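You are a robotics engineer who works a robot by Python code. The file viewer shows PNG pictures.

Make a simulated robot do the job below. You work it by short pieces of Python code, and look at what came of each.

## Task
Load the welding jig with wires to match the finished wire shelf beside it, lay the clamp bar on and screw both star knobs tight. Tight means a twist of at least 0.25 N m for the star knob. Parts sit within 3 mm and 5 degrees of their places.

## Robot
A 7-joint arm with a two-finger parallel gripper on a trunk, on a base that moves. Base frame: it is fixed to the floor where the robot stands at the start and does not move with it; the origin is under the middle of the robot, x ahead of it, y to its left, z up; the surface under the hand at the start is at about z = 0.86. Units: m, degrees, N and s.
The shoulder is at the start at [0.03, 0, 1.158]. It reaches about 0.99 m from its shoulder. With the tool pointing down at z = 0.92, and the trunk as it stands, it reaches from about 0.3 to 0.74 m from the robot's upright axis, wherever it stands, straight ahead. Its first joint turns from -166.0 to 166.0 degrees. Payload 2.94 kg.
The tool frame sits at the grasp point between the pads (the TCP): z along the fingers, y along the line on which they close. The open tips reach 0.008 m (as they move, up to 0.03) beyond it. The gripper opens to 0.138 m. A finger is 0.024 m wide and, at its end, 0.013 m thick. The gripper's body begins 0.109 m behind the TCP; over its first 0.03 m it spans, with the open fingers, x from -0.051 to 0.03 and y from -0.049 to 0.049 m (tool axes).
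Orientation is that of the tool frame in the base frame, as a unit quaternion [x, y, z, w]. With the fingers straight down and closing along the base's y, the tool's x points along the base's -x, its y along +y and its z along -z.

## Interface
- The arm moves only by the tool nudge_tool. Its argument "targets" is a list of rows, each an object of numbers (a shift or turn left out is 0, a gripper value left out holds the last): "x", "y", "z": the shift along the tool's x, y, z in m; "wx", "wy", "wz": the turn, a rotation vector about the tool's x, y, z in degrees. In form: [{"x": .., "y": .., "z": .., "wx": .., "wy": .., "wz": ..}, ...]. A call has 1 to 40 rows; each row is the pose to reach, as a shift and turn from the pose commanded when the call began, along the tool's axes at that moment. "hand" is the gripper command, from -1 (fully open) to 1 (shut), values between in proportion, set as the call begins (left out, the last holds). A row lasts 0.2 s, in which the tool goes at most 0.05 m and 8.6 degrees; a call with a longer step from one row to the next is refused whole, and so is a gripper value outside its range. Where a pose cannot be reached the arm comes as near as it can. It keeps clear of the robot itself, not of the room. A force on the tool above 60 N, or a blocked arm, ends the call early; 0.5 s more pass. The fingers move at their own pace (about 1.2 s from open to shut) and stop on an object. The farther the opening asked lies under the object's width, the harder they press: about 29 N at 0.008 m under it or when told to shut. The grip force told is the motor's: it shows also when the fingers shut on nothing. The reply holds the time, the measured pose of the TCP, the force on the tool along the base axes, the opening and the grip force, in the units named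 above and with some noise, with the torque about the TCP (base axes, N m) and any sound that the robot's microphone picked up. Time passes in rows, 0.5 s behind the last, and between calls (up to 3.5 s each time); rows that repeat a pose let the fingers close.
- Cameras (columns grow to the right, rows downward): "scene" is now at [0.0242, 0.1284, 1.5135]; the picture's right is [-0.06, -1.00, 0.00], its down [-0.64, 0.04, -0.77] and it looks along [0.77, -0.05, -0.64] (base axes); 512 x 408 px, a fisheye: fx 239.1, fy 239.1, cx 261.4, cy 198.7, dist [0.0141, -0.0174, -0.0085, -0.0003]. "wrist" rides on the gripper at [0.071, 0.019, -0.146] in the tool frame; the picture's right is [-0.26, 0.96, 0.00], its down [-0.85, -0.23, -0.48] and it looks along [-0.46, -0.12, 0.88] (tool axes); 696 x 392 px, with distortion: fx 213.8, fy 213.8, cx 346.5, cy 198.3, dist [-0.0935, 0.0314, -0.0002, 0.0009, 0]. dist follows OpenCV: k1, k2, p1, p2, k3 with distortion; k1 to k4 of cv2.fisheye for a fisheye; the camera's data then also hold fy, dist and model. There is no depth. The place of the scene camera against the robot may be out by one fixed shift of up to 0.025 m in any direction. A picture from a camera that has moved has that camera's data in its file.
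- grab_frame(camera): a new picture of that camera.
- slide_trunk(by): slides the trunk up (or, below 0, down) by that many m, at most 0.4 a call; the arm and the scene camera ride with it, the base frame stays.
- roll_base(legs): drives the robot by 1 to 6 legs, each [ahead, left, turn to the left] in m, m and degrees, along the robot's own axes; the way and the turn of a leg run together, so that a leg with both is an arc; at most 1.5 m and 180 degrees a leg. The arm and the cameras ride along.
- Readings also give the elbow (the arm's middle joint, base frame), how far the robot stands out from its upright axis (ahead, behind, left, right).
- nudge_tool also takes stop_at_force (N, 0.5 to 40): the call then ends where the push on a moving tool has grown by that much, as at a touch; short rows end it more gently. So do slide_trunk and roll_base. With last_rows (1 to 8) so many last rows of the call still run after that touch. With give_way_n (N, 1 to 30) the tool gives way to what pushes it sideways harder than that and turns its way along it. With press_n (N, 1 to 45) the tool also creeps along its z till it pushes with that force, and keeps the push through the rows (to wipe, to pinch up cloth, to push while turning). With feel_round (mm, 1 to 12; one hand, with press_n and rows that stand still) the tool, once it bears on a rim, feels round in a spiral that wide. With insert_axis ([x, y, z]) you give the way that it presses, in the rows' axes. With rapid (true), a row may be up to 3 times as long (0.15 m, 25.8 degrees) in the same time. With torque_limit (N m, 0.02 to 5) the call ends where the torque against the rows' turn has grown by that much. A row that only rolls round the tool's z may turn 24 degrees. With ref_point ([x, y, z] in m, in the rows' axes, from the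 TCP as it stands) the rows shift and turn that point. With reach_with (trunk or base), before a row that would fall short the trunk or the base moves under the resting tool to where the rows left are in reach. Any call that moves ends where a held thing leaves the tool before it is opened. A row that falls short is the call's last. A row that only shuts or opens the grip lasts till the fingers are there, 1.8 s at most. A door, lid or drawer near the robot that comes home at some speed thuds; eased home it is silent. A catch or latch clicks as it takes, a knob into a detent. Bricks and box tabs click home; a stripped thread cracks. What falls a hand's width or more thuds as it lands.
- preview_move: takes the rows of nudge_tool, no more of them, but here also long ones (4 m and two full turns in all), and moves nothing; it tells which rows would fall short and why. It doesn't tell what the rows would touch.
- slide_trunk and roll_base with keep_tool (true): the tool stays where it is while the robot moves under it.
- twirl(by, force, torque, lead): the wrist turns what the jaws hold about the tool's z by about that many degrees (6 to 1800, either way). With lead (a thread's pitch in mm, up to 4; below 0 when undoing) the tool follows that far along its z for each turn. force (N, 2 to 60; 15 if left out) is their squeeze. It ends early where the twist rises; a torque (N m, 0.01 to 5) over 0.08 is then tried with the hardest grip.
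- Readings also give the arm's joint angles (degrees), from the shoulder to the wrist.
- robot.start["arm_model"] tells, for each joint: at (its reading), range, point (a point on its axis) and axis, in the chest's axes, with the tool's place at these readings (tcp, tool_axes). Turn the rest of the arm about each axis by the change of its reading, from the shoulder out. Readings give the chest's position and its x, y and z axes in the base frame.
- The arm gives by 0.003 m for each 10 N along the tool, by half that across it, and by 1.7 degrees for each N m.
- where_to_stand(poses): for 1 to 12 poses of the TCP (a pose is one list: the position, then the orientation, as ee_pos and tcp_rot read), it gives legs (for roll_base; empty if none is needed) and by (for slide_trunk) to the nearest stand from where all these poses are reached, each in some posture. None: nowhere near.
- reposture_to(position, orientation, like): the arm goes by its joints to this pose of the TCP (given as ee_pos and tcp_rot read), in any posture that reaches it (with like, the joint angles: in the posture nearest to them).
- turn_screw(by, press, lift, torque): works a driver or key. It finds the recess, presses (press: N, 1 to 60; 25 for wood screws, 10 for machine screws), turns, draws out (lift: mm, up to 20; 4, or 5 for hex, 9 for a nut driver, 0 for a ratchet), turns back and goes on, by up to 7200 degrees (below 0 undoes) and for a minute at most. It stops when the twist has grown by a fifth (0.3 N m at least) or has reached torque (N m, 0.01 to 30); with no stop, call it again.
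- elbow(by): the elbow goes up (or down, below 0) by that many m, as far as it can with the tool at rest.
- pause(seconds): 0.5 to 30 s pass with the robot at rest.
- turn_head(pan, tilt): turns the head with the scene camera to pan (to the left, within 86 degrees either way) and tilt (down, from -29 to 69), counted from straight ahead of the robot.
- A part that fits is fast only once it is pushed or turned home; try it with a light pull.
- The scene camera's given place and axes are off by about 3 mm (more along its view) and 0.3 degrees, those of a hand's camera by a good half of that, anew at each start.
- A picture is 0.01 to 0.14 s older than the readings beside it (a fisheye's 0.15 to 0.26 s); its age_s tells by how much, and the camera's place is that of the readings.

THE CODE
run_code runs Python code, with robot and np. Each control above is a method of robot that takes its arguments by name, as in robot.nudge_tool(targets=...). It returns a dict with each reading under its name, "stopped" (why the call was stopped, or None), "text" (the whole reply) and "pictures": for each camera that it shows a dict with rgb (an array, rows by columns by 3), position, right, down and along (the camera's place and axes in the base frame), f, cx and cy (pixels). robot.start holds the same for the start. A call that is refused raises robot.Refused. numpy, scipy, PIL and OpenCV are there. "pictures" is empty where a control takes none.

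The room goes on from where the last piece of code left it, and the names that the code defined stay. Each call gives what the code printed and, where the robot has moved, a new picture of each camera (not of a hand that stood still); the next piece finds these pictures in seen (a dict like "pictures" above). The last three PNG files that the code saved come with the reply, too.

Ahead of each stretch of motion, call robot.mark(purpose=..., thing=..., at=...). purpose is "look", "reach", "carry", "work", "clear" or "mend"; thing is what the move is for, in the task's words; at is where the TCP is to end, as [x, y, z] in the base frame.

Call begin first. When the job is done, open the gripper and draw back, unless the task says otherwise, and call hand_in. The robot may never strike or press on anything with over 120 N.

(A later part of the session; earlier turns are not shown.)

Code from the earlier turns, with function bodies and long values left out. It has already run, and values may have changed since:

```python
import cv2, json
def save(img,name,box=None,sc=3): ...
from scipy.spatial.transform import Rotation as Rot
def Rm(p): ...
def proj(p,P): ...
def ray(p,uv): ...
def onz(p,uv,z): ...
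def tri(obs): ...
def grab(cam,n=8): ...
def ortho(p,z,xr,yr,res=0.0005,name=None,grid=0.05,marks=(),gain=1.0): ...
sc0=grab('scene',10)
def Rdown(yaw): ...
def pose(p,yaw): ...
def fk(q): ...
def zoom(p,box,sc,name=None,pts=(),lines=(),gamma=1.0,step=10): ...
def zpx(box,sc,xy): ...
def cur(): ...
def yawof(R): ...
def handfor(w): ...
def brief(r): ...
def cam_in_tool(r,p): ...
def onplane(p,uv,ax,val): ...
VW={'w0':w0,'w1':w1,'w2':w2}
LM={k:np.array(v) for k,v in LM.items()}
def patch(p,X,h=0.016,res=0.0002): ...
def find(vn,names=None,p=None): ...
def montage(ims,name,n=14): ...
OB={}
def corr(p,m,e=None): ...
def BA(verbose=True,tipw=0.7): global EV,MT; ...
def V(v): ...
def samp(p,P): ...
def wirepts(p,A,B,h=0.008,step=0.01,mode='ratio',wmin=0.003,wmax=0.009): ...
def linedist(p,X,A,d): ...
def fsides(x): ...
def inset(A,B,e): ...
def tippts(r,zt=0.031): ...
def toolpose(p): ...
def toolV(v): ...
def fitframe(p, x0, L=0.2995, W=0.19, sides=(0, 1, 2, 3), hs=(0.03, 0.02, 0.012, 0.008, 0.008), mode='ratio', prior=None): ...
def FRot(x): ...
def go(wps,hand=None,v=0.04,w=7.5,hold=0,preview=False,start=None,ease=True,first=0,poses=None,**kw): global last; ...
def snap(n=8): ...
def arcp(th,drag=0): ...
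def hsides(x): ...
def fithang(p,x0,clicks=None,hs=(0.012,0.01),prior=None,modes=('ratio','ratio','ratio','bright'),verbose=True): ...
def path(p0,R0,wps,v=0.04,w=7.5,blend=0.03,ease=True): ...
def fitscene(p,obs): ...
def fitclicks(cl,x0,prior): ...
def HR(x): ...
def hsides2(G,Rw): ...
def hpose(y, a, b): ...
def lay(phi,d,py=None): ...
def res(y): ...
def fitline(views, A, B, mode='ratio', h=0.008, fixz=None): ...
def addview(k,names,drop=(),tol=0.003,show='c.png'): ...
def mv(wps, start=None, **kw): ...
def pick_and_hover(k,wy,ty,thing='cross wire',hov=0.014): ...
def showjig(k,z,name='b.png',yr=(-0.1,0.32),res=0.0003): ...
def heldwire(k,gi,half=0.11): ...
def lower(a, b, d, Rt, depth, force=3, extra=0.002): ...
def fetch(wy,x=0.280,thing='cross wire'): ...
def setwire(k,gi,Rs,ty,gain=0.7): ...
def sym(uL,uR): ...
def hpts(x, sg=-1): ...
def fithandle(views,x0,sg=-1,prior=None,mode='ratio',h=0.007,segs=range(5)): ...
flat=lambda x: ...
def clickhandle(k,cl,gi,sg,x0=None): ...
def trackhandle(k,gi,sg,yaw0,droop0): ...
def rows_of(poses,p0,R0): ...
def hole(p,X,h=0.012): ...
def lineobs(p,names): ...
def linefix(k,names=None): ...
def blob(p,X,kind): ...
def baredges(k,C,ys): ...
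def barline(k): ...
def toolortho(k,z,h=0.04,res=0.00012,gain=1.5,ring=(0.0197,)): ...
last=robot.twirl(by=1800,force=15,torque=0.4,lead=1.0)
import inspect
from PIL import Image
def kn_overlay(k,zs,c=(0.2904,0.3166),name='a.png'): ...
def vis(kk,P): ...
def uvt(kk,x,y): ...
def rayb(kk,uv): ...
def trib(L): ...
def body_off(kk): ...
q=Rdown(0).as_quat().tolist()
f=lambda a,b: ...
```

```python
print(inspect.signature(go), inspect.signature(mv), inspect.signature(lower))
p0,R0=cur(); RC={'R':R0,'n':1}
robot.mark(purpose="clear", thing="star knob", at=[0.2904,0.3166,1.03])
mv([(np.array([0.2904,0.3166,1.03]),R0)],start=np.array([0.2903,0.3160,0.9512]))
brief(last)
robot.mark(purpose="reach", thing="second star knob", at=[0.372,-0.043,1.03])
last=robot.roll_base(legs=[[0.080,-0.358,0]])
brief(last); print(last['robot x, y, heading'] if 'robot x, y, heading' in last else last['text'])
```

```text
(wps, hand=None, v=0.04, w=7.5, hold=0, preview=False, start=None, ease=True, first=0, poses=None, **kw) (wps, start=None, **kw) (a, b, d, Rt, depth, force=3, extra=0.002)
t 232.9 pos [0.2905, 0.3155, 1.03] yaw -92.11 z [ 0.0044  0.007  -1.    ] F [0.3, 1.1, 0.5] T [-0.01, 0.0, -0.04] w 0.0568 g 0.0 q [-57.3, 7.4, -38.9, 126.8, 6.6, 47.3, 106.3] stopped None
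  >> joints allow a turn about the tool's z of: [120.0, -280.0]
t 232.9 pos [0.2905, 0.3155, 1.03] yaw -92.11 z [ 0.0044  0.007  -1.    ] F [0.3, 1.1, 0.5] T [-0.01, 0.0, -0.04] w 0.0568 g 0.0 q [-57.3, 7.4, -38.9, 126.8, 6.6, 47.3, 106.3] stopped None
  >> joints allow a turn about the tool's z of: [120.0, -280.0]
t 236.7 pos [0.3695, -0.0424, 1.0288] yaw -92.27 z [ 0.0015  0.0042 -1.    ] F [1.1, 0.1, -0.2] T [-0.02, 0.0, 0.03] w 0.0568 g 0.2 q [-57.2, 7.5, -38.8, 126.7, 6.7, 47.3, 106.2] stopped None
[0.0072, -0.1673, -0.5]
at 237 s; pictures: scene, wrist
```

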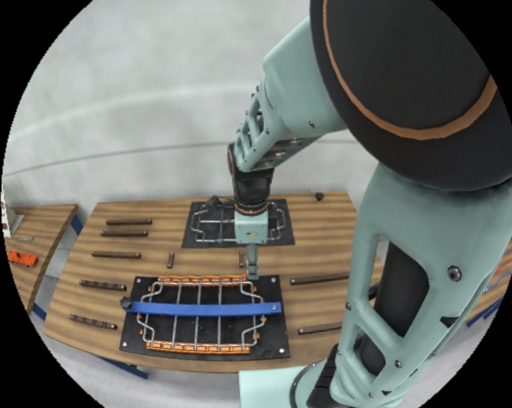

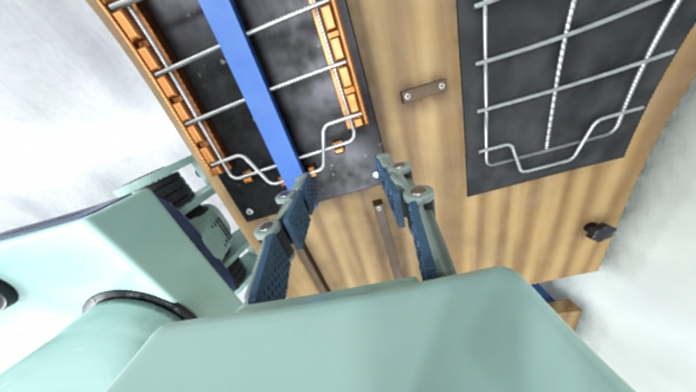

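```python
k=snap(); print(k)
addview(k,['ps_fr','ps_nr','bs_rf','bs_rn','fs_fl','hp_nr','hp_fr'],tol=6)
zoom(V(k),(575,210,625,250),16,'a.png')
sc17=grab('scene',8)
zoom(sc17,(100,265,300,365),6,'b.png')
print(last['text'])
```

```text
w52
w52 ['ps_fr', 'ps_nr', 'bs_rf', 'bs_rn', 'fs_fl', 'hp_nr', 'hp_fr'] tool [ 0.3697 -0.0425  1.0309] yaw -92.41 z [ 0.0016  0.0042 -1.    ] res [0.3, 0.1, 0.1, 0.0, 0.2, 1.7, 1.7]
clock: 236.7
ee_pos: [0.3695, -0.0424, 1.0288]
tcp_rot: [0.721, 0.693, 0.002, -0.001]
force: [1.1, 0.1, -0.2]
ft_torque: [-0.02, 0.0, 0.03]
gripper_width: 0.0568
grip_force: 0.2
joint angles: [-57.2, 7.5, -38.8, 126.7, 6.7, 47.3, 106.2]
elbow: [0.1024, -0.1183, 1.513]
trunk travel left (down, up): [-0.38, 0.074]
robot x, y, heading: [0.0072, -0.1673, -0.5]
stands out: [0.411, 0.283, 0.283, 0.283]
chest position: [0.0091, -0.1667, 1.1601]
chest axes: [[1.0, -0.0047, -0.0001], [0.0047, 1.0, -0.0003], [0.0001, 0.0003, 1.0]]
head pan, tilt: [-3.6, 39.7]
at 237 s; pictures: c.png, a.png, b.png
```

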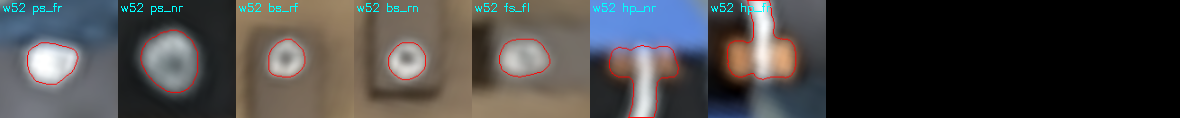

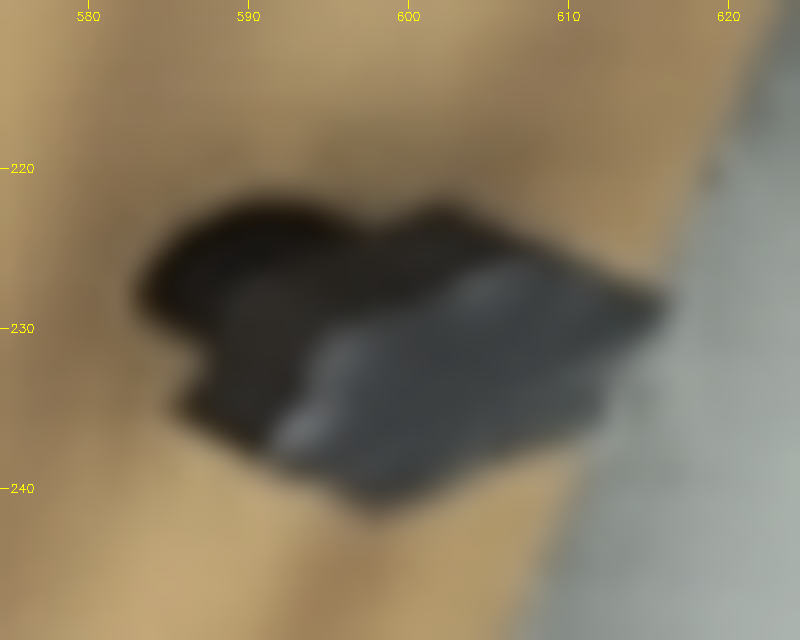

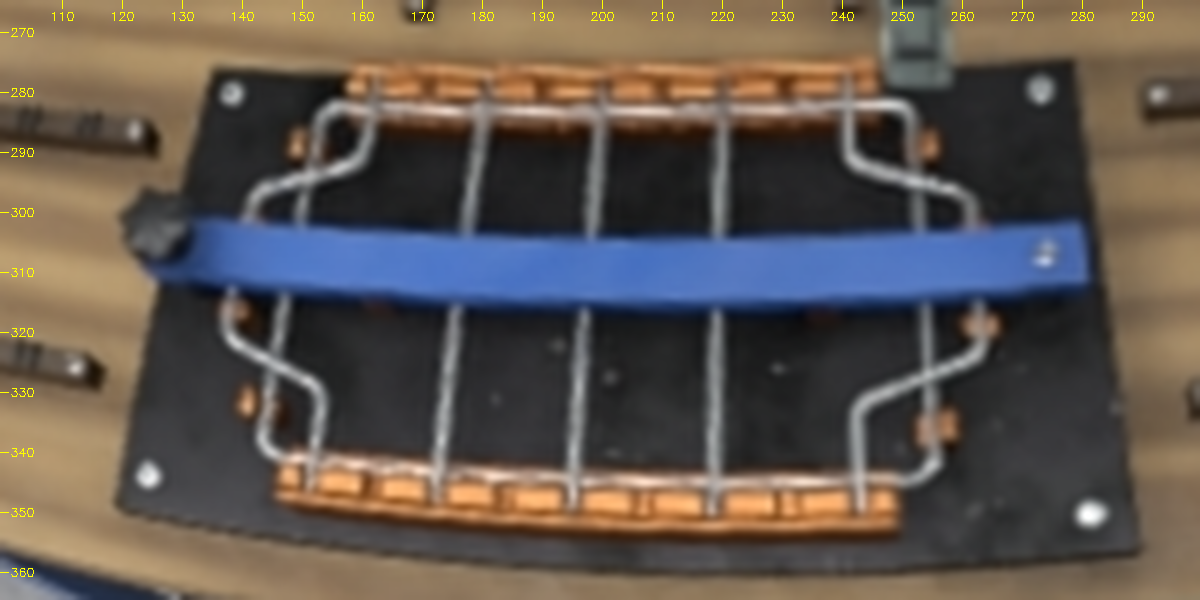

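```python
print(type(OB), (list(OB.items())[-1] if isinstance(OB,dict) else OB[-3:]))
print(np.round(onz(V('w52'),(603.5,233.2),0.883),4))
K2=np.array([0.7755,-0.340,0.8765])
sh=np.array([0.039,-0.167])
az=np.arctan2(*(K2[:2]-sh)[::-1]); rad=np.array([np.cos(az),np.sin(az),0]); tl=np.array([-np.sin(az),np.cos(az),0])
def Rlean(th): return Rot.from_rotvec(-tl*np.radians(th))*Rdown(np.degrees(az))
for th in [9,10,11,12,13]:
    Rk=Rlean(th); g_=K2-0.0238*Rk.apply([0,0,1])
    p0,R0=cur()
    r=go([(g_+[0,0,0.045],Rk),(g_,Rk)],preview=True,v=0.045,w=8)
    print(th,g_.round(4),r['text'] if isinstance(r,dict) else r)
```

```text
<class 'dict'> ('w52', {'ps_fr': array([375.24475072, 174.44584334]), 'ps_nr': array([249.18813913, 211.21849555]), 'bs_rf': array([441.28970597,  85.56479749]), 'bs_rn': array([406.95592002,  96.0862645 ]), 'fs_fl': array([378.58019398, 208.21756081]), 'hp_nr': array([279.57755732, 181.68435165]), 'hp_fr': array([313.68108132, 171.20894429])})
[[ 0.7799 -0.3397  0.883 ]]
14 every row is in reach
9 [ 0.7719 -0.3391  0.9   ] every row is in reach
14 every row is in reach
10 [ 0.7715 -0.3391  0.8999] every row is in reach
14 every row is in reach
11 [ 0.7711 -0.339   0.8999] every row is in reach
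14 every row is in reach
12 [ 0.7707 -0.3389  0.8998] every row is in reach
14 every row is in reach
13 [ 0.7703 -0.3388  0.8997] every row is in reach
at 237 s; pictures: scene, wrist
```

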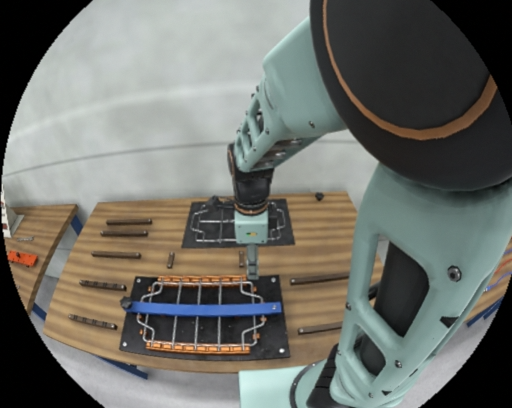

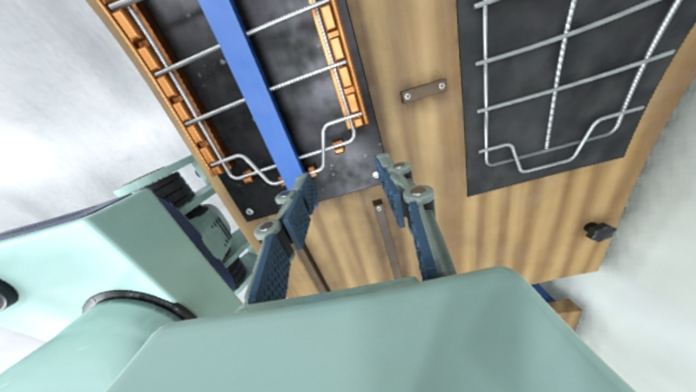

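```python
for nm in ['hp_nr','hp_fr']: OB['w52'].pop(nm,None)
for th in [0,2,4,6,7,8]:
    Rk=Rlean(th); g_=K2+[0.001,0,0]-0.0238*Rk.apply([0,0,1])
    r=go([(g_+[0,0,0.045],Rk),(g_,Rk)],preview=True,v=0.045,w=8)
    print(th,g_.round(4),r['text'] if isinstance(r,dict) else r)
```

```text
14 would fall short: row 12, 13, 14 (row 12: the arm is stretched; short by 0.038 m and 6.0 degrees; no clear posture reaches the last pose from here; it does with the base 0.1 m ahead and 0.0 to the left; it does with the tool turned by [-7.0, -29.0, 0.0] degrees about the base axes; with reach_with the robot looks for a place from which the rows are in reach)
0 [ 0.7765 -0.34    0.9003] would fall short: row 12, 13, 14 (row 12: the arm is stretched; short by 0.038 m and 6.0 degrees; no clear posture reaches the last pose from here; it does with the base 0.1 m ahead and 0.0 to the left; it does with the tool turned by [-7.0, -29.0, 0.0] degrees about the base axes; with reach_with the robot looks for a place from which the rows are in reach)
14 would fall short: row 12, 13, 14 (row 12: the arm is stretched; short by 0.027 m and 4.0 degrees; no clear posture reaches the last pose from here; it does with the base 0.1 m ahead and 0.0 to the left; it does with the tool turned by [16.0, -26.0, 1.0] degrees about the base axes; with reach_with the robot looks for a place from which the rows are in reach)
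2 [ 0.7757 -0.3398  0.9003] would fall short: row 12, 13, 14 (row 12: the arm is stretched; short by 0.027 m and 4.0 degrees; no clear posture reaches the last pose from here; it does with the base 0.1 m ahead and 0.0 to the left; it does with the tool turned by [16.0, -26.0, 1.0] degrees about the base axes; with reach_with the robot looks for a place from which the rows are in reach)
14 would fall short: row 12, 13, 14 (row 12: the arm is stretched; short by 0.016 m and 2.0 degrees; no clear posture reaches the last pose from here; it does with the base 0.1 m ahead and 0.0 to the left; it does with the tool turned by [16.0, -26.0, 1.0] degrees about the base axes; with reach_with the robot looks for a place from which the rows are in reach)
4 [ 0.7749 -0.3396  0.9002] would fall short: row 12, 13, 14 (row 12: the arm is stretched; short by 0.016 m and 2.0 degrees; no clear posture reaches the last pose from here; it does with the base 0.1 m ahead and 0.0 to the left; it does with the tool turned by [16.0, -26.0, 1.0] degrees about the base axes; with reach_with the robot looks for a place from which the rows are in reach)
14 would fall short: row 12, 13, 14 (row 12: the arm is stretched; short by 0.004 m and 0.0 degrees; no clear posture reaches the last pose from here; it does with the base 0.1 m ahead and 0.0 to the left; it does with the tool turned by [-3.0, -15.0, 0.0] degrees about the base axes; with reach_with the robot looks for a place from which the rows are in reach)
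6 [ 0.7741 -0.3394  0.9002] would fall short: row 12, 13, 14 (row 12: the arm is stretched; short by 0.004 m and 0.0 degrees; no clear posture reaches the last pose from here; it does with the base 0.1 m ahead and 0.0 to the left; it does with the tool turned by [-3.0, -15.0, 0.0] degrees about the base axes; with reach_with the robot looks for a place from which the rows are in reach)
14 would fall short: row 13, 14 (row 13: the arm is stretched; short by 0.021 m and 1.0 degrees; no clear posture reaches the last pose from here; it does with the base 0.1 m ahead and 0.0 to the left; it does with the tool turned by [-3.0, -15.0, 0.0] degrees about the base axes; with reach_with the robot looks for a place from which the rows are in reach)
7 [ 0.7737 -0.3393  0.9001] would fall short: row 13, 14 (row 13: the arm is stretched; short by 0.021 m and 1.0 degrees; no clear posture reaches the last pose from here; it does with the base 0.1 m ahead and 0.0 to the left; it does with the tool turned by [-3.0, -15.0, 0.0] degrees about the base axes; with reach_with the robot looks for a place from which the rows are in reach)
14 would fall short: row 13, 14 (row 13: the arm is stretched; short by 0.008 m and 1.0 degrees; no clear posture reaches the last pose from here; it does with the base 0.1 m ahead and 0.0 to the left; it does with the tool turned by [-3.0, -15.0, 0.0] degrees about the base axes; with reach_with the robot looks for a place from which the rows are in reach)
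8 [ 0.7733 -0.3392  0.9001] would fall short: row 13, 14 (row 13: the arm is stretched; short by 0.008 m and 1.0 degrees; no clear posture reaches the last pose from here; it does with the base 0.1 m ahead and 0.0 to the left; it does with the tool turned by [-3.0, -15.0, 0.0] degrees about the base axes; with reach_with the robot looks for a place from which the rows are in reach)
at 237 s; pictures: scene, wrist
```

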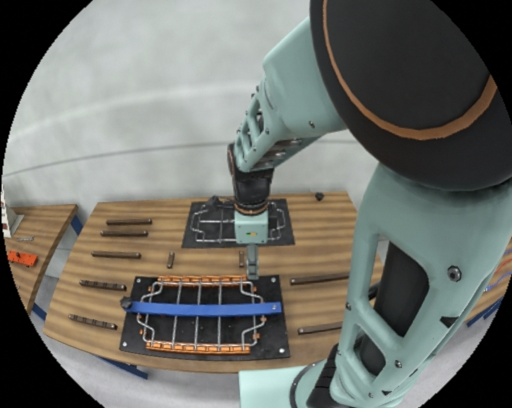

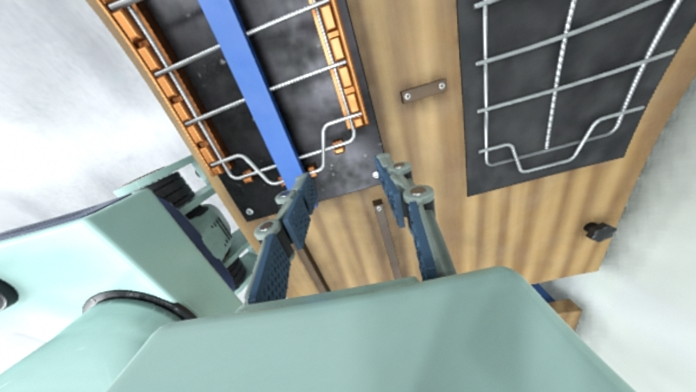

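```python
TH=11.5; Rk=Rlean(TH); K2=np.array([0.7765,-0.340,0.8765]); g2=K2-0.0238*Rk.apply([0,0,1])
robot.mark(purpose="reach", thing="second star knob", at=g2.round(4).tolist())
p0,R0=cur(); RC={'R':R0,'n':1}
hov=g2+[0,0,0.042]
mv([(hov+np.array([-0.03,0.008,0.035]),Rk),(hov,Rk)],start=np.array([0.3697,-0.0425,1.030]),v=0.042,w=8,hand=handfor(0.056),hold=1)
k=snap(); print(k,toolV(k)[0],hov)
def kn_at(k,z,c,name=None,gain=1.6):
    p=V(k); res=0.00012; n=600
    ii,jj=np.meshgrid(np.arange(n),np.arange(n),indexing='ij')
    X=c[0]-(ii-n/2)*res; Y=c[1]-(jj-n/2)*res
    P=np.stack([X,Y,np.full_like(X,z)],-1).reshape(-1,3)
    uv=np.array(proj(p,P)).reshape(n,n,2).astype(np.float32)
    im=cv2.remap(p['rgb'].astype(np.float32),uv[...,0],uv[...,1],cv2.INTER_CUBIC)
    im=np.clip(im*gain,0,255).astype(np.uint8).copy()
    cv2.circle(im,(n//2,n//2),int(round(0.0195/res)),(255,0,0),1)
    cv2.drawMarker(im,(n//2,n//2),(255,255,0),cv2.MARKER_CROSS,12,1)
    cv2.putText(im,'%s z=%.4f'%(k,z),(5,15),0,0.5,(0,255,255),1)
    if name: Image.fromarray(im).save(name)
    return im
kn_at(k,0.8825,K2[:2],'a.png');
```

```text
t 240.0 pos [0.7721, -0.3384, 0.9419] yaw -13.26 z [ 0.1935 -0.0426 -0.9802] F [-0.1, -0.6, 0.7] T [0.01, -0.02, -0.05] w 0.0553 g 0.1 q [9.0, 70.5, -14.8, 32.4, 15.2, 66.7, -4.3] stopped None
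  >> joints allow a turn about the tool's z of: [180.0, -180.0]
w53 [ 0.77217598 -0.33817065  0.94203636] [ 0.77188077 -0.33891497  0.94182221]
at 240 s; pictures: scene, wrist, a.png
```

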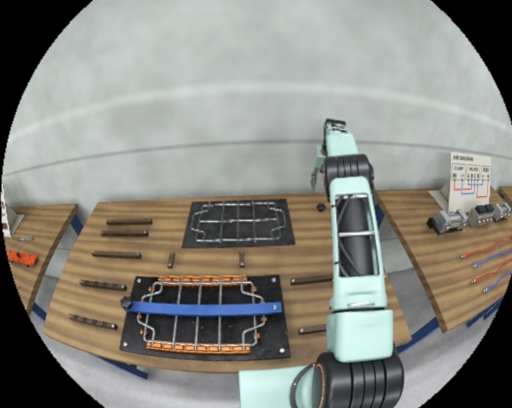

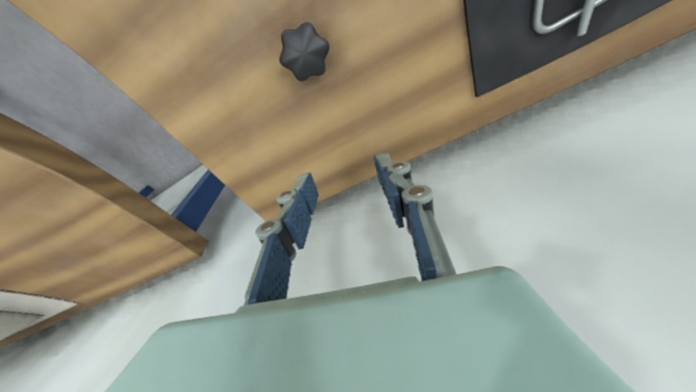

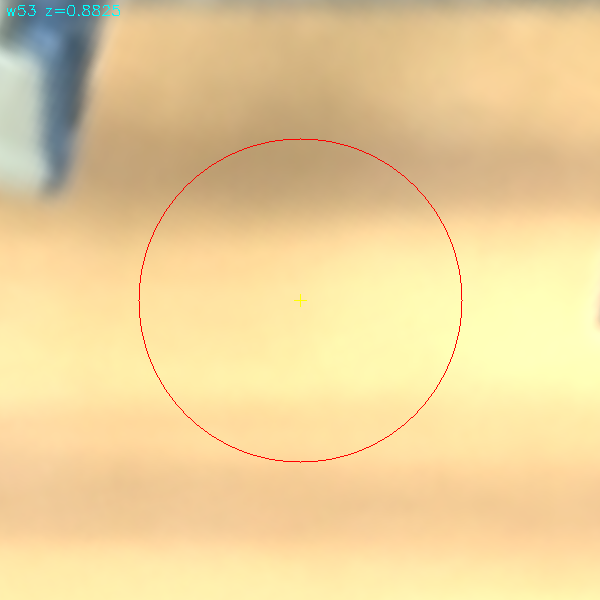

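```python
print(last['text'])
c=np.array(onz(V(k),(304.5,51),0.8825)).reshape(-1); print(c)
kn_at(k,0.8825,c[:2],'a.png')
sc18=grab('scene',8)
a=cv2.resize(sc17['rgb'][170:380,30:420].astype(np.uint8),None,fx=3,fy=3,interpolation=cv2.INTER_CUBIC)
b=cv2.resize(sc18['rgb'][170:380,30:420].astype(np.uint8),None,fx=3,fy=3,interpolation=cv2.INTER_CUBIC)
Image.fromarray(np.vstack([a,b])).save('b.png')
k2=snap(); print(np.array(onz(V(k2),(304.5,51),0.8825)), np.abs(V(k2)['rgb'].astype(float)-V(k)['rgb'].astype(float))[20:85,275:335].max())
```

```text
clock: 240.0
ee_pos: [0.7721, -0.3384, 0.9419]
tcp_rot: [0.115, 0.988, -0.01, 0.099]
force: [-0.1, -0.6, 0.7]
ft_torque: [0.01, -0.02, -0.05]
gripper_width: 0.0553
grip_force: 0.1
joint angles: [9.0, 70.5, -14.8, 32.4, 15.2, 66.7, -4.3]
elbow: [0.381, -0.2325, 1.2483]
joints allow a turn about the tool's z of: [180.0, -180.0]
trunk travel left (down, up): [-0.38, 0.074]
robot x, y, heading: [0.0073, -0.1676, -0.5]
stands out: [0.793, 0.283, 0.283, 0.283]
chest position: [0.009, -0.1671, 1.1601]
chest axes: [[1.0, -0.0048, 0.0], [0.0048, 1.0, 0.0], [0.0, 0.0, 1.0]]
head pan, tilt: [-3.6, 39.7]
[ 0.68253346 -0.32006218  0.8825    ]
[[ 0.68253962 -0.32005852  0.8825    ]] 32.0
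at 240 s; pictures: a.png, b.png
```

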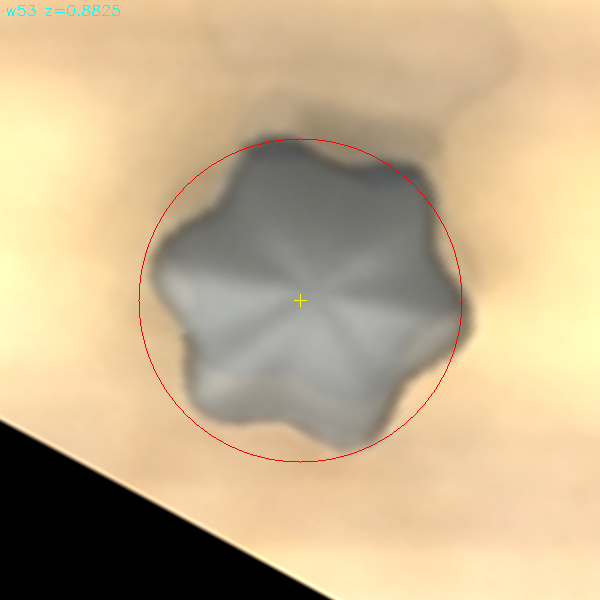

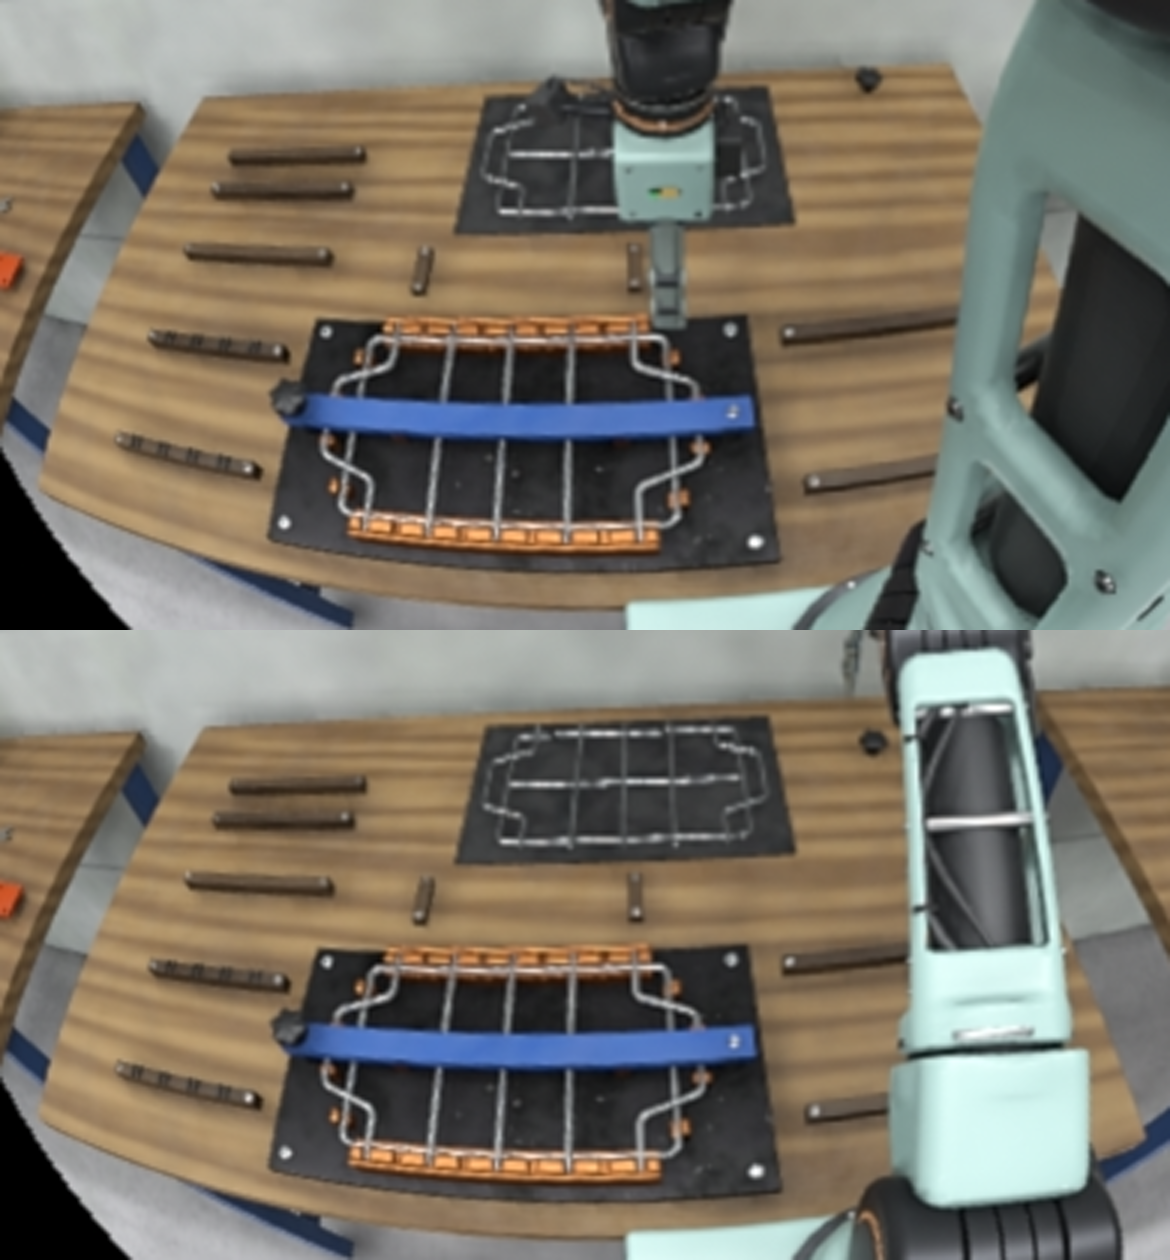

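```python
K2=np.array([0.6837,-0.3214]); Rk=Rdown(14)
robot.mark(purpose="reach", thing="second star knob", at=[0.6837,-0.3214,0.9003])
mv([(np.array([K2[0],K2[1],0.938]),Rk)],start=hov,v=0.03,w=7,hand=handfor(0.054),hold=1)
k=snap(); print(k,toolV(k)[0])
kn_at(k,0.8825,K2,'a.png');
```

```text
t 242.0 pos [0.6838, -0.3207, 0.9386] yaw 13.89 z [-2.e-04  2.e-03 -1.e+00] F [0.2, -0.1, 1.4] T [-0.01, -0.01, 0.02] w 0.0539 g 0.1 q [8.8, 59.5, -10.1, 53.7, 9.6, 67.4, -31.9] stopped None
  >> joints allow a turn about the tool's z of: [220.0, -160.0]
w55 [ 0.68271061 -0.32368096  0.93892329]
at 242 s; pictures: scene, wrist, a.png
```

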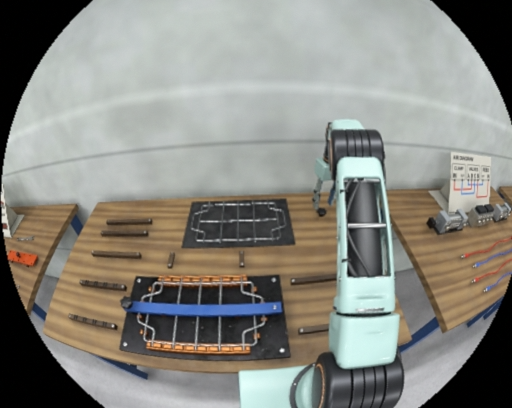

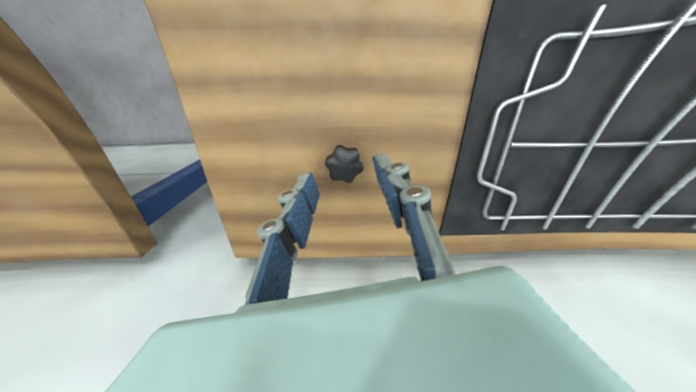

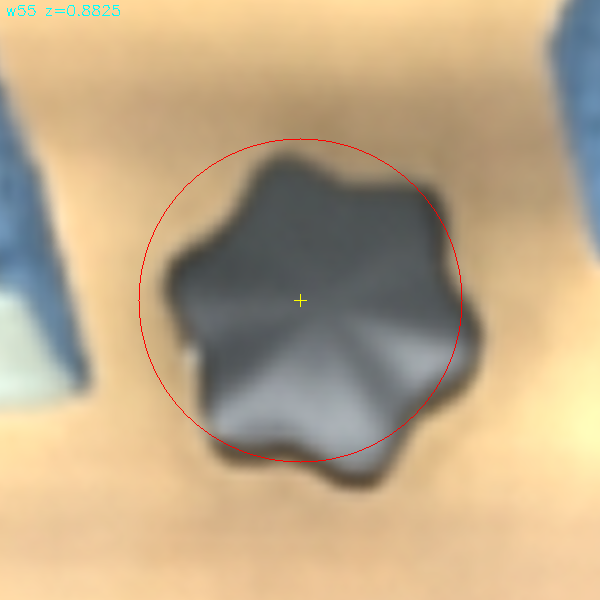

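```python
gp=np.array([K2[0]-0.0007,K2[1]-0.0007,0.8999])
mv([(gp,Rk)],start=np.array([K2[0],K2[1],0.938]),v=0.018)
last=robot.nudge_tool(targets=[{}]*2,hand=1); brief(last)
k=snap(); print(k,toolV(k)[0])
im=toolortho(k,0.0177); im=np.clip(im.astype(float)*1.0,0,255).astype(np.uint8).copy()
cv2.circle(im,(333,333),int(0.0195/0.00012),(255,0,0),1)
Image.fromarray(im).save('a.png')
```

```text
t 243.3 pos [0.6826, -0.3225, 0.9001] yaw 13.78 z [-5.e-04  4.e-03 -1.e+00] F [-0.3, -0.8, -0.2] T [0.01, -0.01, -0.01] w 0.0539 g 0.0 q [8.1, 62.5, -11.8, 54.6, 11.9, 63.9, -33.0] stopped None
  >> joints allow a turn about the tool's z of: [220.0, -160.0]
t 244.2 pos [0.6825, -0.3223, 0.9002] yaw 13.89 z [-5.e-04  4.e-03 -1.e+00] F [0.7, -0.7, 0.0] T [-0.01, 0.02, 0.01] w 0.0389 g 28.7 q [8.1, 62.5, -11.8, 54.7, 11.9, 63.8, -33.0] stopped None
  >> mean force: [0.04, 0.16, -0.2]
  >> joints allow a turn about the tool's z of: [220.0, -160.0]
w56 [ 0.68207929 -0.32446947  0.90040524]
at 244 s; pictures: scene, wrist, a.png
```

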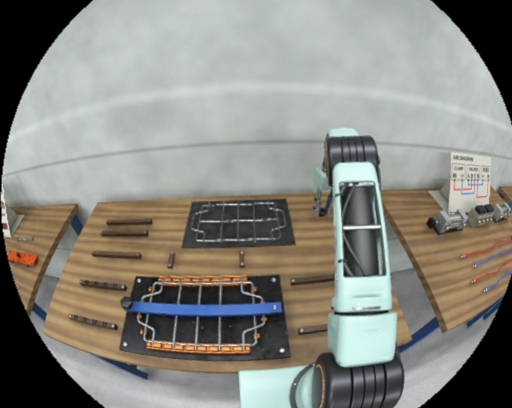

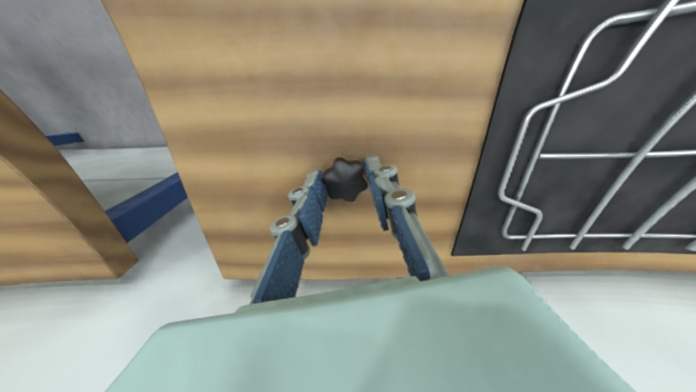

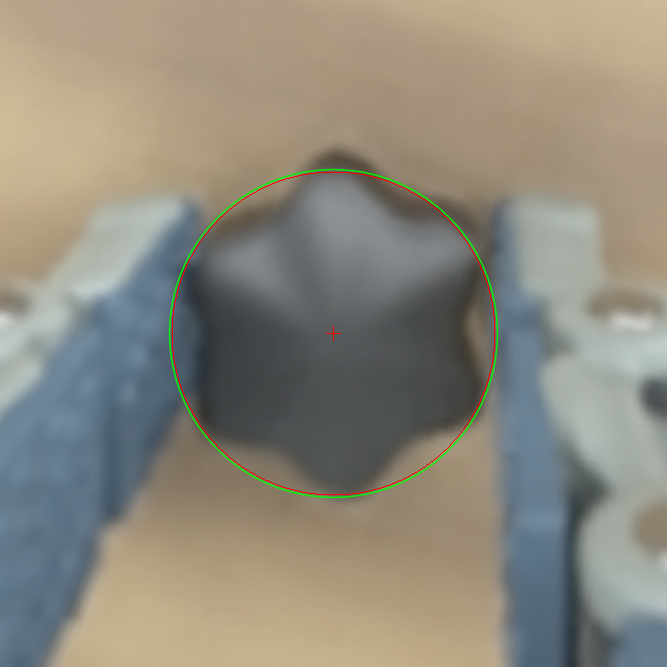

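```python
robot.mark(purpose="carry", thing="second star knob", at=[0.2904,-0.0935,0.9575])
Rs2=Rdown(80)
mv([(gp+[0,0,0.035],Rk),(np.array([0.62,-0.275,0.985]),Rdown(26)),(np.array([0.380,-0.0945,0.985]),Rs2)],start=gp,v=0.042,w=8)
last=robot.roll_base(legs=[[-0.09,0,0]]); brief(last); print(last['robot x, y, heading'])
k=snap(); print(k,toolV(k)[0])
addview(k,['ps_fr','ps_nr','bs_rf','bs_rn','fs_fl','fs_nl','bs_lf','bs_ln'],tol=6)
```

```text
t 247.0 pos [0.3771, -0.0971, 0.9847] yaw 80.02 z [ 0.0043  0.001  -1.    ] F [0.7, -0.5, -0.1] T [0.01, -0.02, -0.02] w 0.0389 g 28.7 q [-6.8, 10.6, 5.4, 130.7, -1.6, 38.6, -66.8] stopped None
  >> joints allow a turn about the tool's z of: [300.0, -110.0]
t 248.3 pos [0.2906, -0.0967, 0.9838] yaw 79.86 z [ 2.8e-03 -2.0e-04 -1.0e+00] F [-0.4, -0.7, -0.4] T [0.03, 0.01, -0.01] w 0.0389 g 29.0 q [-6.8, 10.8, 5.4, 130.4, -1.6, 38.7, -66.8] stopped None
[-0.0822, -0.1688, -0.4]
w57 [ 0.29103315 -0.09716522  0.98447604]
w57 ['ps_fr', 'ps_nr', 'bs_rf', 'bs_rn', 'fs_fl', 'fs_nl', 'bs_lf', 'bs_ln'] tool [ 0.2902 -0.097   0.9847] yaw 79.83 z [ 4.0e-04  1.9e-03 -1.0e+00] res [0.2, 0.2, 0.3, 0.1, 0.1, 0.1, 1.0, 0.9]
at 248 s; pictures: scene, wrist, c.png
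```

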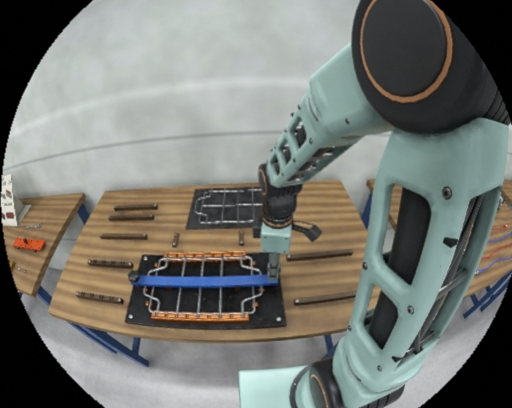

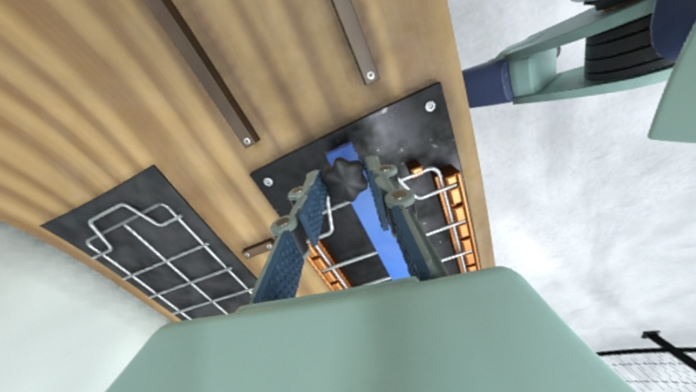

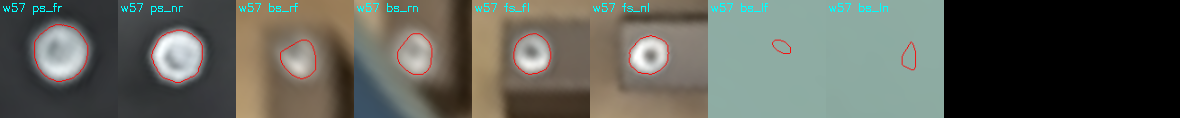

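```python
OB[k]={n:v for n,v in OB[k].items() if n not in('bs_lf','bs_ln')}
addview(k,['ps_fr','ps_nr','fs_fl','fs_nl','bs_rf'],tol=6)
for nm in ['bs_lf','bs_ln','bs_rn']: OB[k].pop(nm,None)
BA(False); print(toolV(k)[0], toolV(k)[1].apply([0,0,1]), list(OB[k].keys()))
im=toolortho(k,0.0177)
a=cv2.resize(im.astype(np.uint8),(600,600))
b=kn_at(k,0.911,(0.2904,-0.0935),gain=1.2)
Image.fromarray(np.hstack([a,b])).save('a.png')
for kk in ['w52','w44','w43','w42']+[x for x in VW if x not in ('w52','w44','w43','w42')]:
    ok,uv=vis(kk,[0.2904,-0.0935,0.9192])
    if ok: print(kk,uv.round(),end='; ')
print(LM['sh_r'],LM['sh_l'])
```

```text
w57 ['ps_fr', 'ps_nr', 'fs_fl', 'fs_nl', 'bs_rf'] tool [ 0.2904 -0.097   0.9843] yaw 79.73 z [ 0.     0.001 -1.   ] res [0.3, 0.0, 0.1, 0.1, 0.1]
[ 0.29041646 -0.09701619  0.98434175] [ 8.34016424e-06  9.86572256e-04 -9.99999513e-01] ['ps_fr', 'ps_nr', 'fs_fl', 'fs_nl', 'bs_rf']
w52 [301. 202.]; w0 [396.  21.]; w1 [287. 109.]; w2 [352. 273.]; w3 [359. 321.]; w4 [359. 322.]; w5 [357. 303.]; w6 [357. 294.]; w7 [357. 322.]; w8 [272. 351.]; w9 [349. 228.]; w10 [306. 133.]; w11 [309. 134.]; w12 [308. 135.]; w13 [203. 176.]; w18 [383. 326.]; w19 [389. 337.]; w21 [208. 237.]; w22 [202. 246.]; w23 [201. 247.]; w25 [162. 248.]; w26 [150. 257.]; w28 [116. 260.]; w29 [103. 269.]; w32 [318. 175.]; w33 [312. 197.]; w34 [308. 201.]; w49 [556. 319.]; w50 [561. 320.]; w51 [411. 372.]; w57 [346. 166.]; [ 0.29026376 -0.09363875  0.89901078] [0.2897 0.313  0.898 ]
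at 248 s; pictures: c.png, a.png
```

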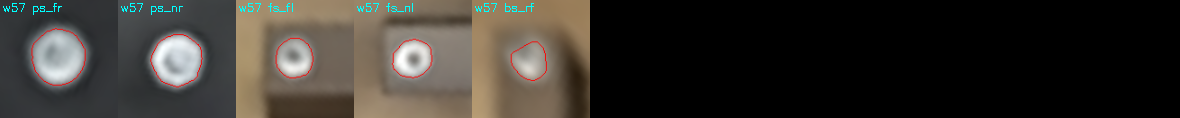

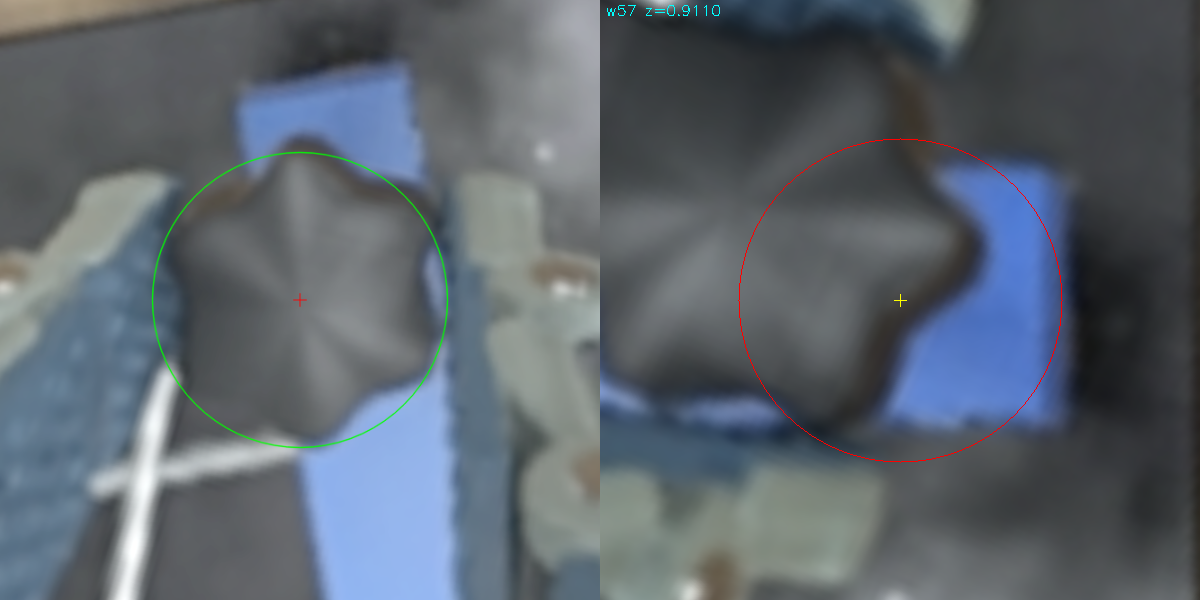

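```python
ST=np.array([0.2904,-0.0936])
pc=toolV(k)[0]
mv([(np.array([ST[0],ST[1],0.9665]),Rs2)],start=pc,v=0.012,hold=1)
k=snap(); print(k,toolV(k)[0])
addview(k,['ps_fr','ps_nr','fs_fl','fs_nl'],tol=6)
pk=toolV(k)[0]+0.04*toolV(k)[1].apply([0,0,1]); print('knob bottom',pk.round(4),'err mm',((pk[:2]-ST)*1000).round(2))
```

```text
t 249.4 pos [0.2903, -0.0944, 0.9658] yaw 79.93 z [ 2.0e-04  2.8e-03 -1.0e+00] F [0.3, 0.5, -0.9] T [0.03, 0.01, 0.02] w 0.0389 g 29.4 q [-7.3, 13.3, 5.5, 131.1, -2.1, 35.5, -65.8] stopped None
  >> joints allow a turn about the tool's z of: [300.0, -160.0]
w58 [ 0.28949648 -0.09371088  0.96704733]
w58 ['ps_fr', 'ps_nr', 'fs_fl', 'fs_nl'] tool [ 0.29   -0.0936  0.9668] yaw 79.81 z [ 1.8e-03  2.0e-04 -1.0e+00] res [0.2, 0.2, 0.1, 0.1]
knob bottom [ 0.2901 -0.0936  0.9268] err mm [-0.31  0.01]
at 249 s; pictures: scene, wrist, c.png
```

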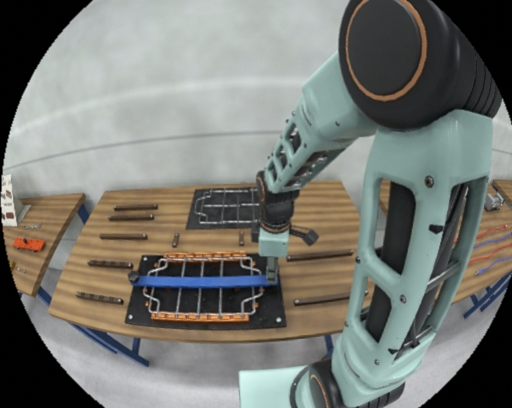

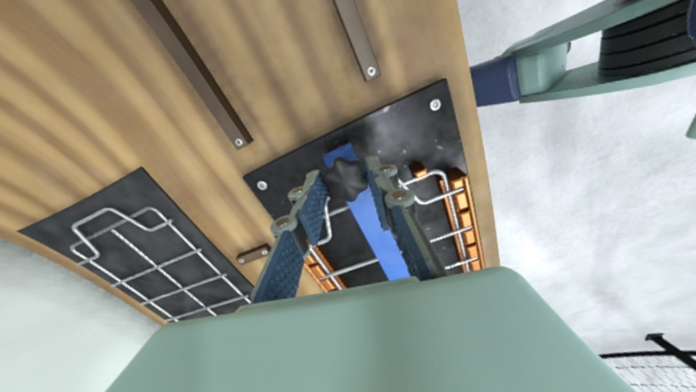

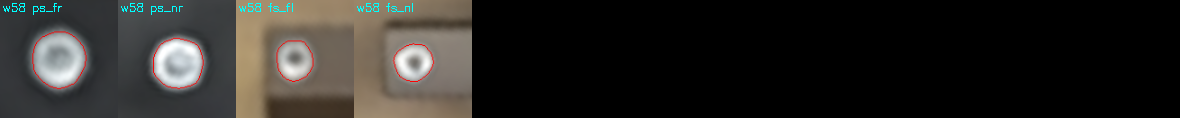

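```python
rows=[{'y':-0.0003,'z':z} for z in [0.003,0.0055,0.007,0.008,0.009,0.010,0.011,0.012]]
last=robot.nudge_tool(targets=rows,stop_at_force=4); brief(last)
k=snap(); addview(k,['ps_fr','ps_nr','fs_fl','fs_nl'],tol=6)
Image.fromarray(toolortho(k,0.0177).astype(np.uint8)).save('a.png')
```

```text
t 251.3 pos [0.2897, -0.0945, 0.9566] yaw 79.86 z [ 0.0015  0.0013 -1.    ] F [0.5, -0.7, 0.7] T [0.0, -0.01, 0.0] w 0.0389 g 28.9 q [-7.3, 14.5, 5.4, 131.4, -2.3, 34.0, -65.7] stopped stopped in row 7: the force on the tool changed by as much as was asked; the commanded pose now lies on the row's line, as far along as the tool got
  >> joints allow a turn about the tool's z of: [300.0, -160.0]
  >> stopped in row 7: the force on the tool changed by as much as was asked; the commanded pose now lies on the row's line, as far along as the tool got
w59 ['ps_fr', 'ps_nr', 'fs_fl', 'fs_nl'] tool [ 0.2905 -0.0942  0.9577] yaw 79.82 z [ 0.002   0.0016 -1.    ] res [0.1, 0.2, 0.0, 0.0]
at 251 s; pictures: scene, wrist, c.png, a.png
```

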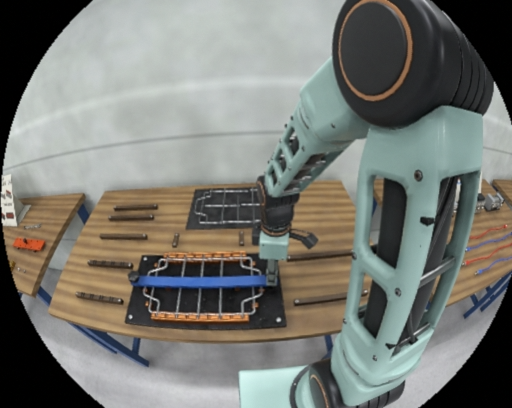

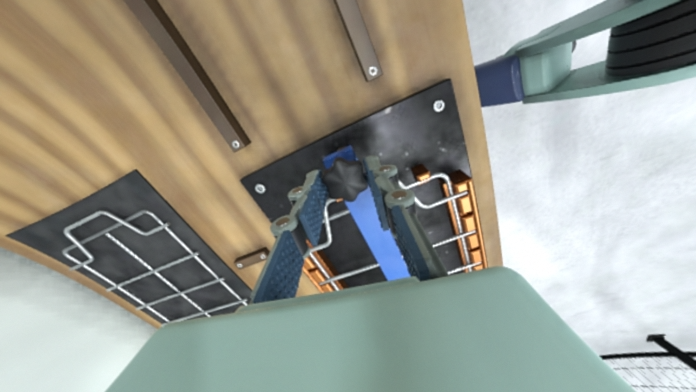

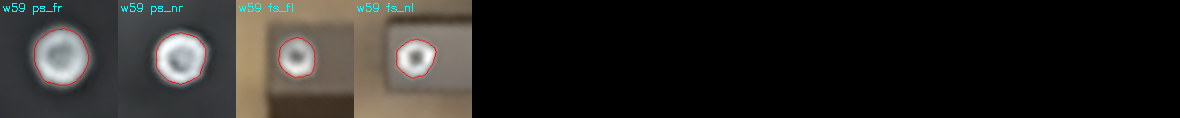

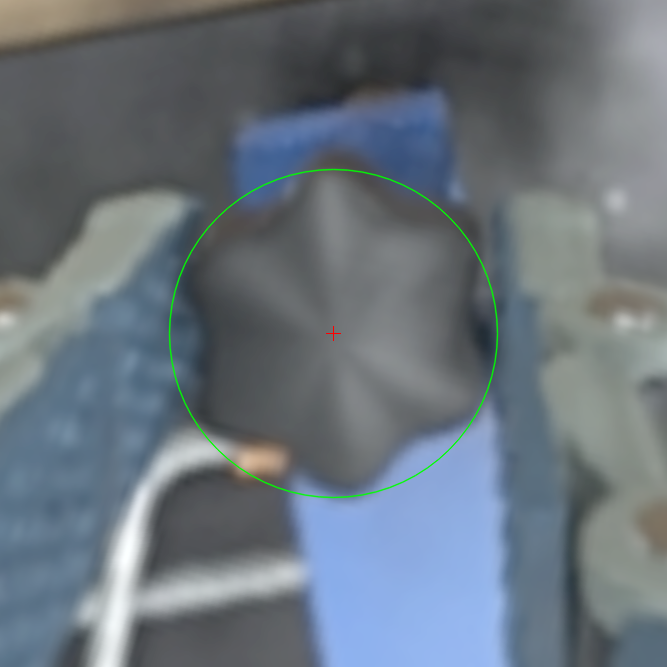

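```python
robot.mark(purpose="work", thing="second star knob", at=[0.2904,-0.0936,0.953])
last=robot.nudge_tool(targets=[{'wz':t} for t in [0,0,10,28,50,72,94,116,138,160,182,202,216,220]],press_n=4,torque_limit=0.2); brief(last)
k=snap(); addview(k,['ps_fr','ps_nr','fs_fl','fs_nl','bs_rf','bs_rn'],tol=6)
Image.fromarray(toolortho(k,0.0177).astype(np.uint8)).save('a.png')
```

```text
t 254.8 pos [0.2906, -0.093, 0.9566] yaw -140.38 z [-7.0e-04  1.9e-03 -1.0e+00] F [-0.3, -0.1, 6.2] T [0.01, 0.03, 0.03] w 0.0389 g 28.2 q [-45.9, 18.1, -37.1, 131.0, 18.8, 35.9, 134.8] stopped None
  >> joints allow a turn about the tool's z of: [80.0, -360.0]
w60 ['ps_fr', 'ps_nr', 'fs_fl', 'fs_nl'] tool [ 0.2903 -0.0936  0.9572] yaw -140.22 z [-3.1e-03 -2.0e-04 -1.0e+00] res [0.2, 2.3, 0.1, 0.2]
at 255 s; pictures: scene, wrist, c.png, a.png
```

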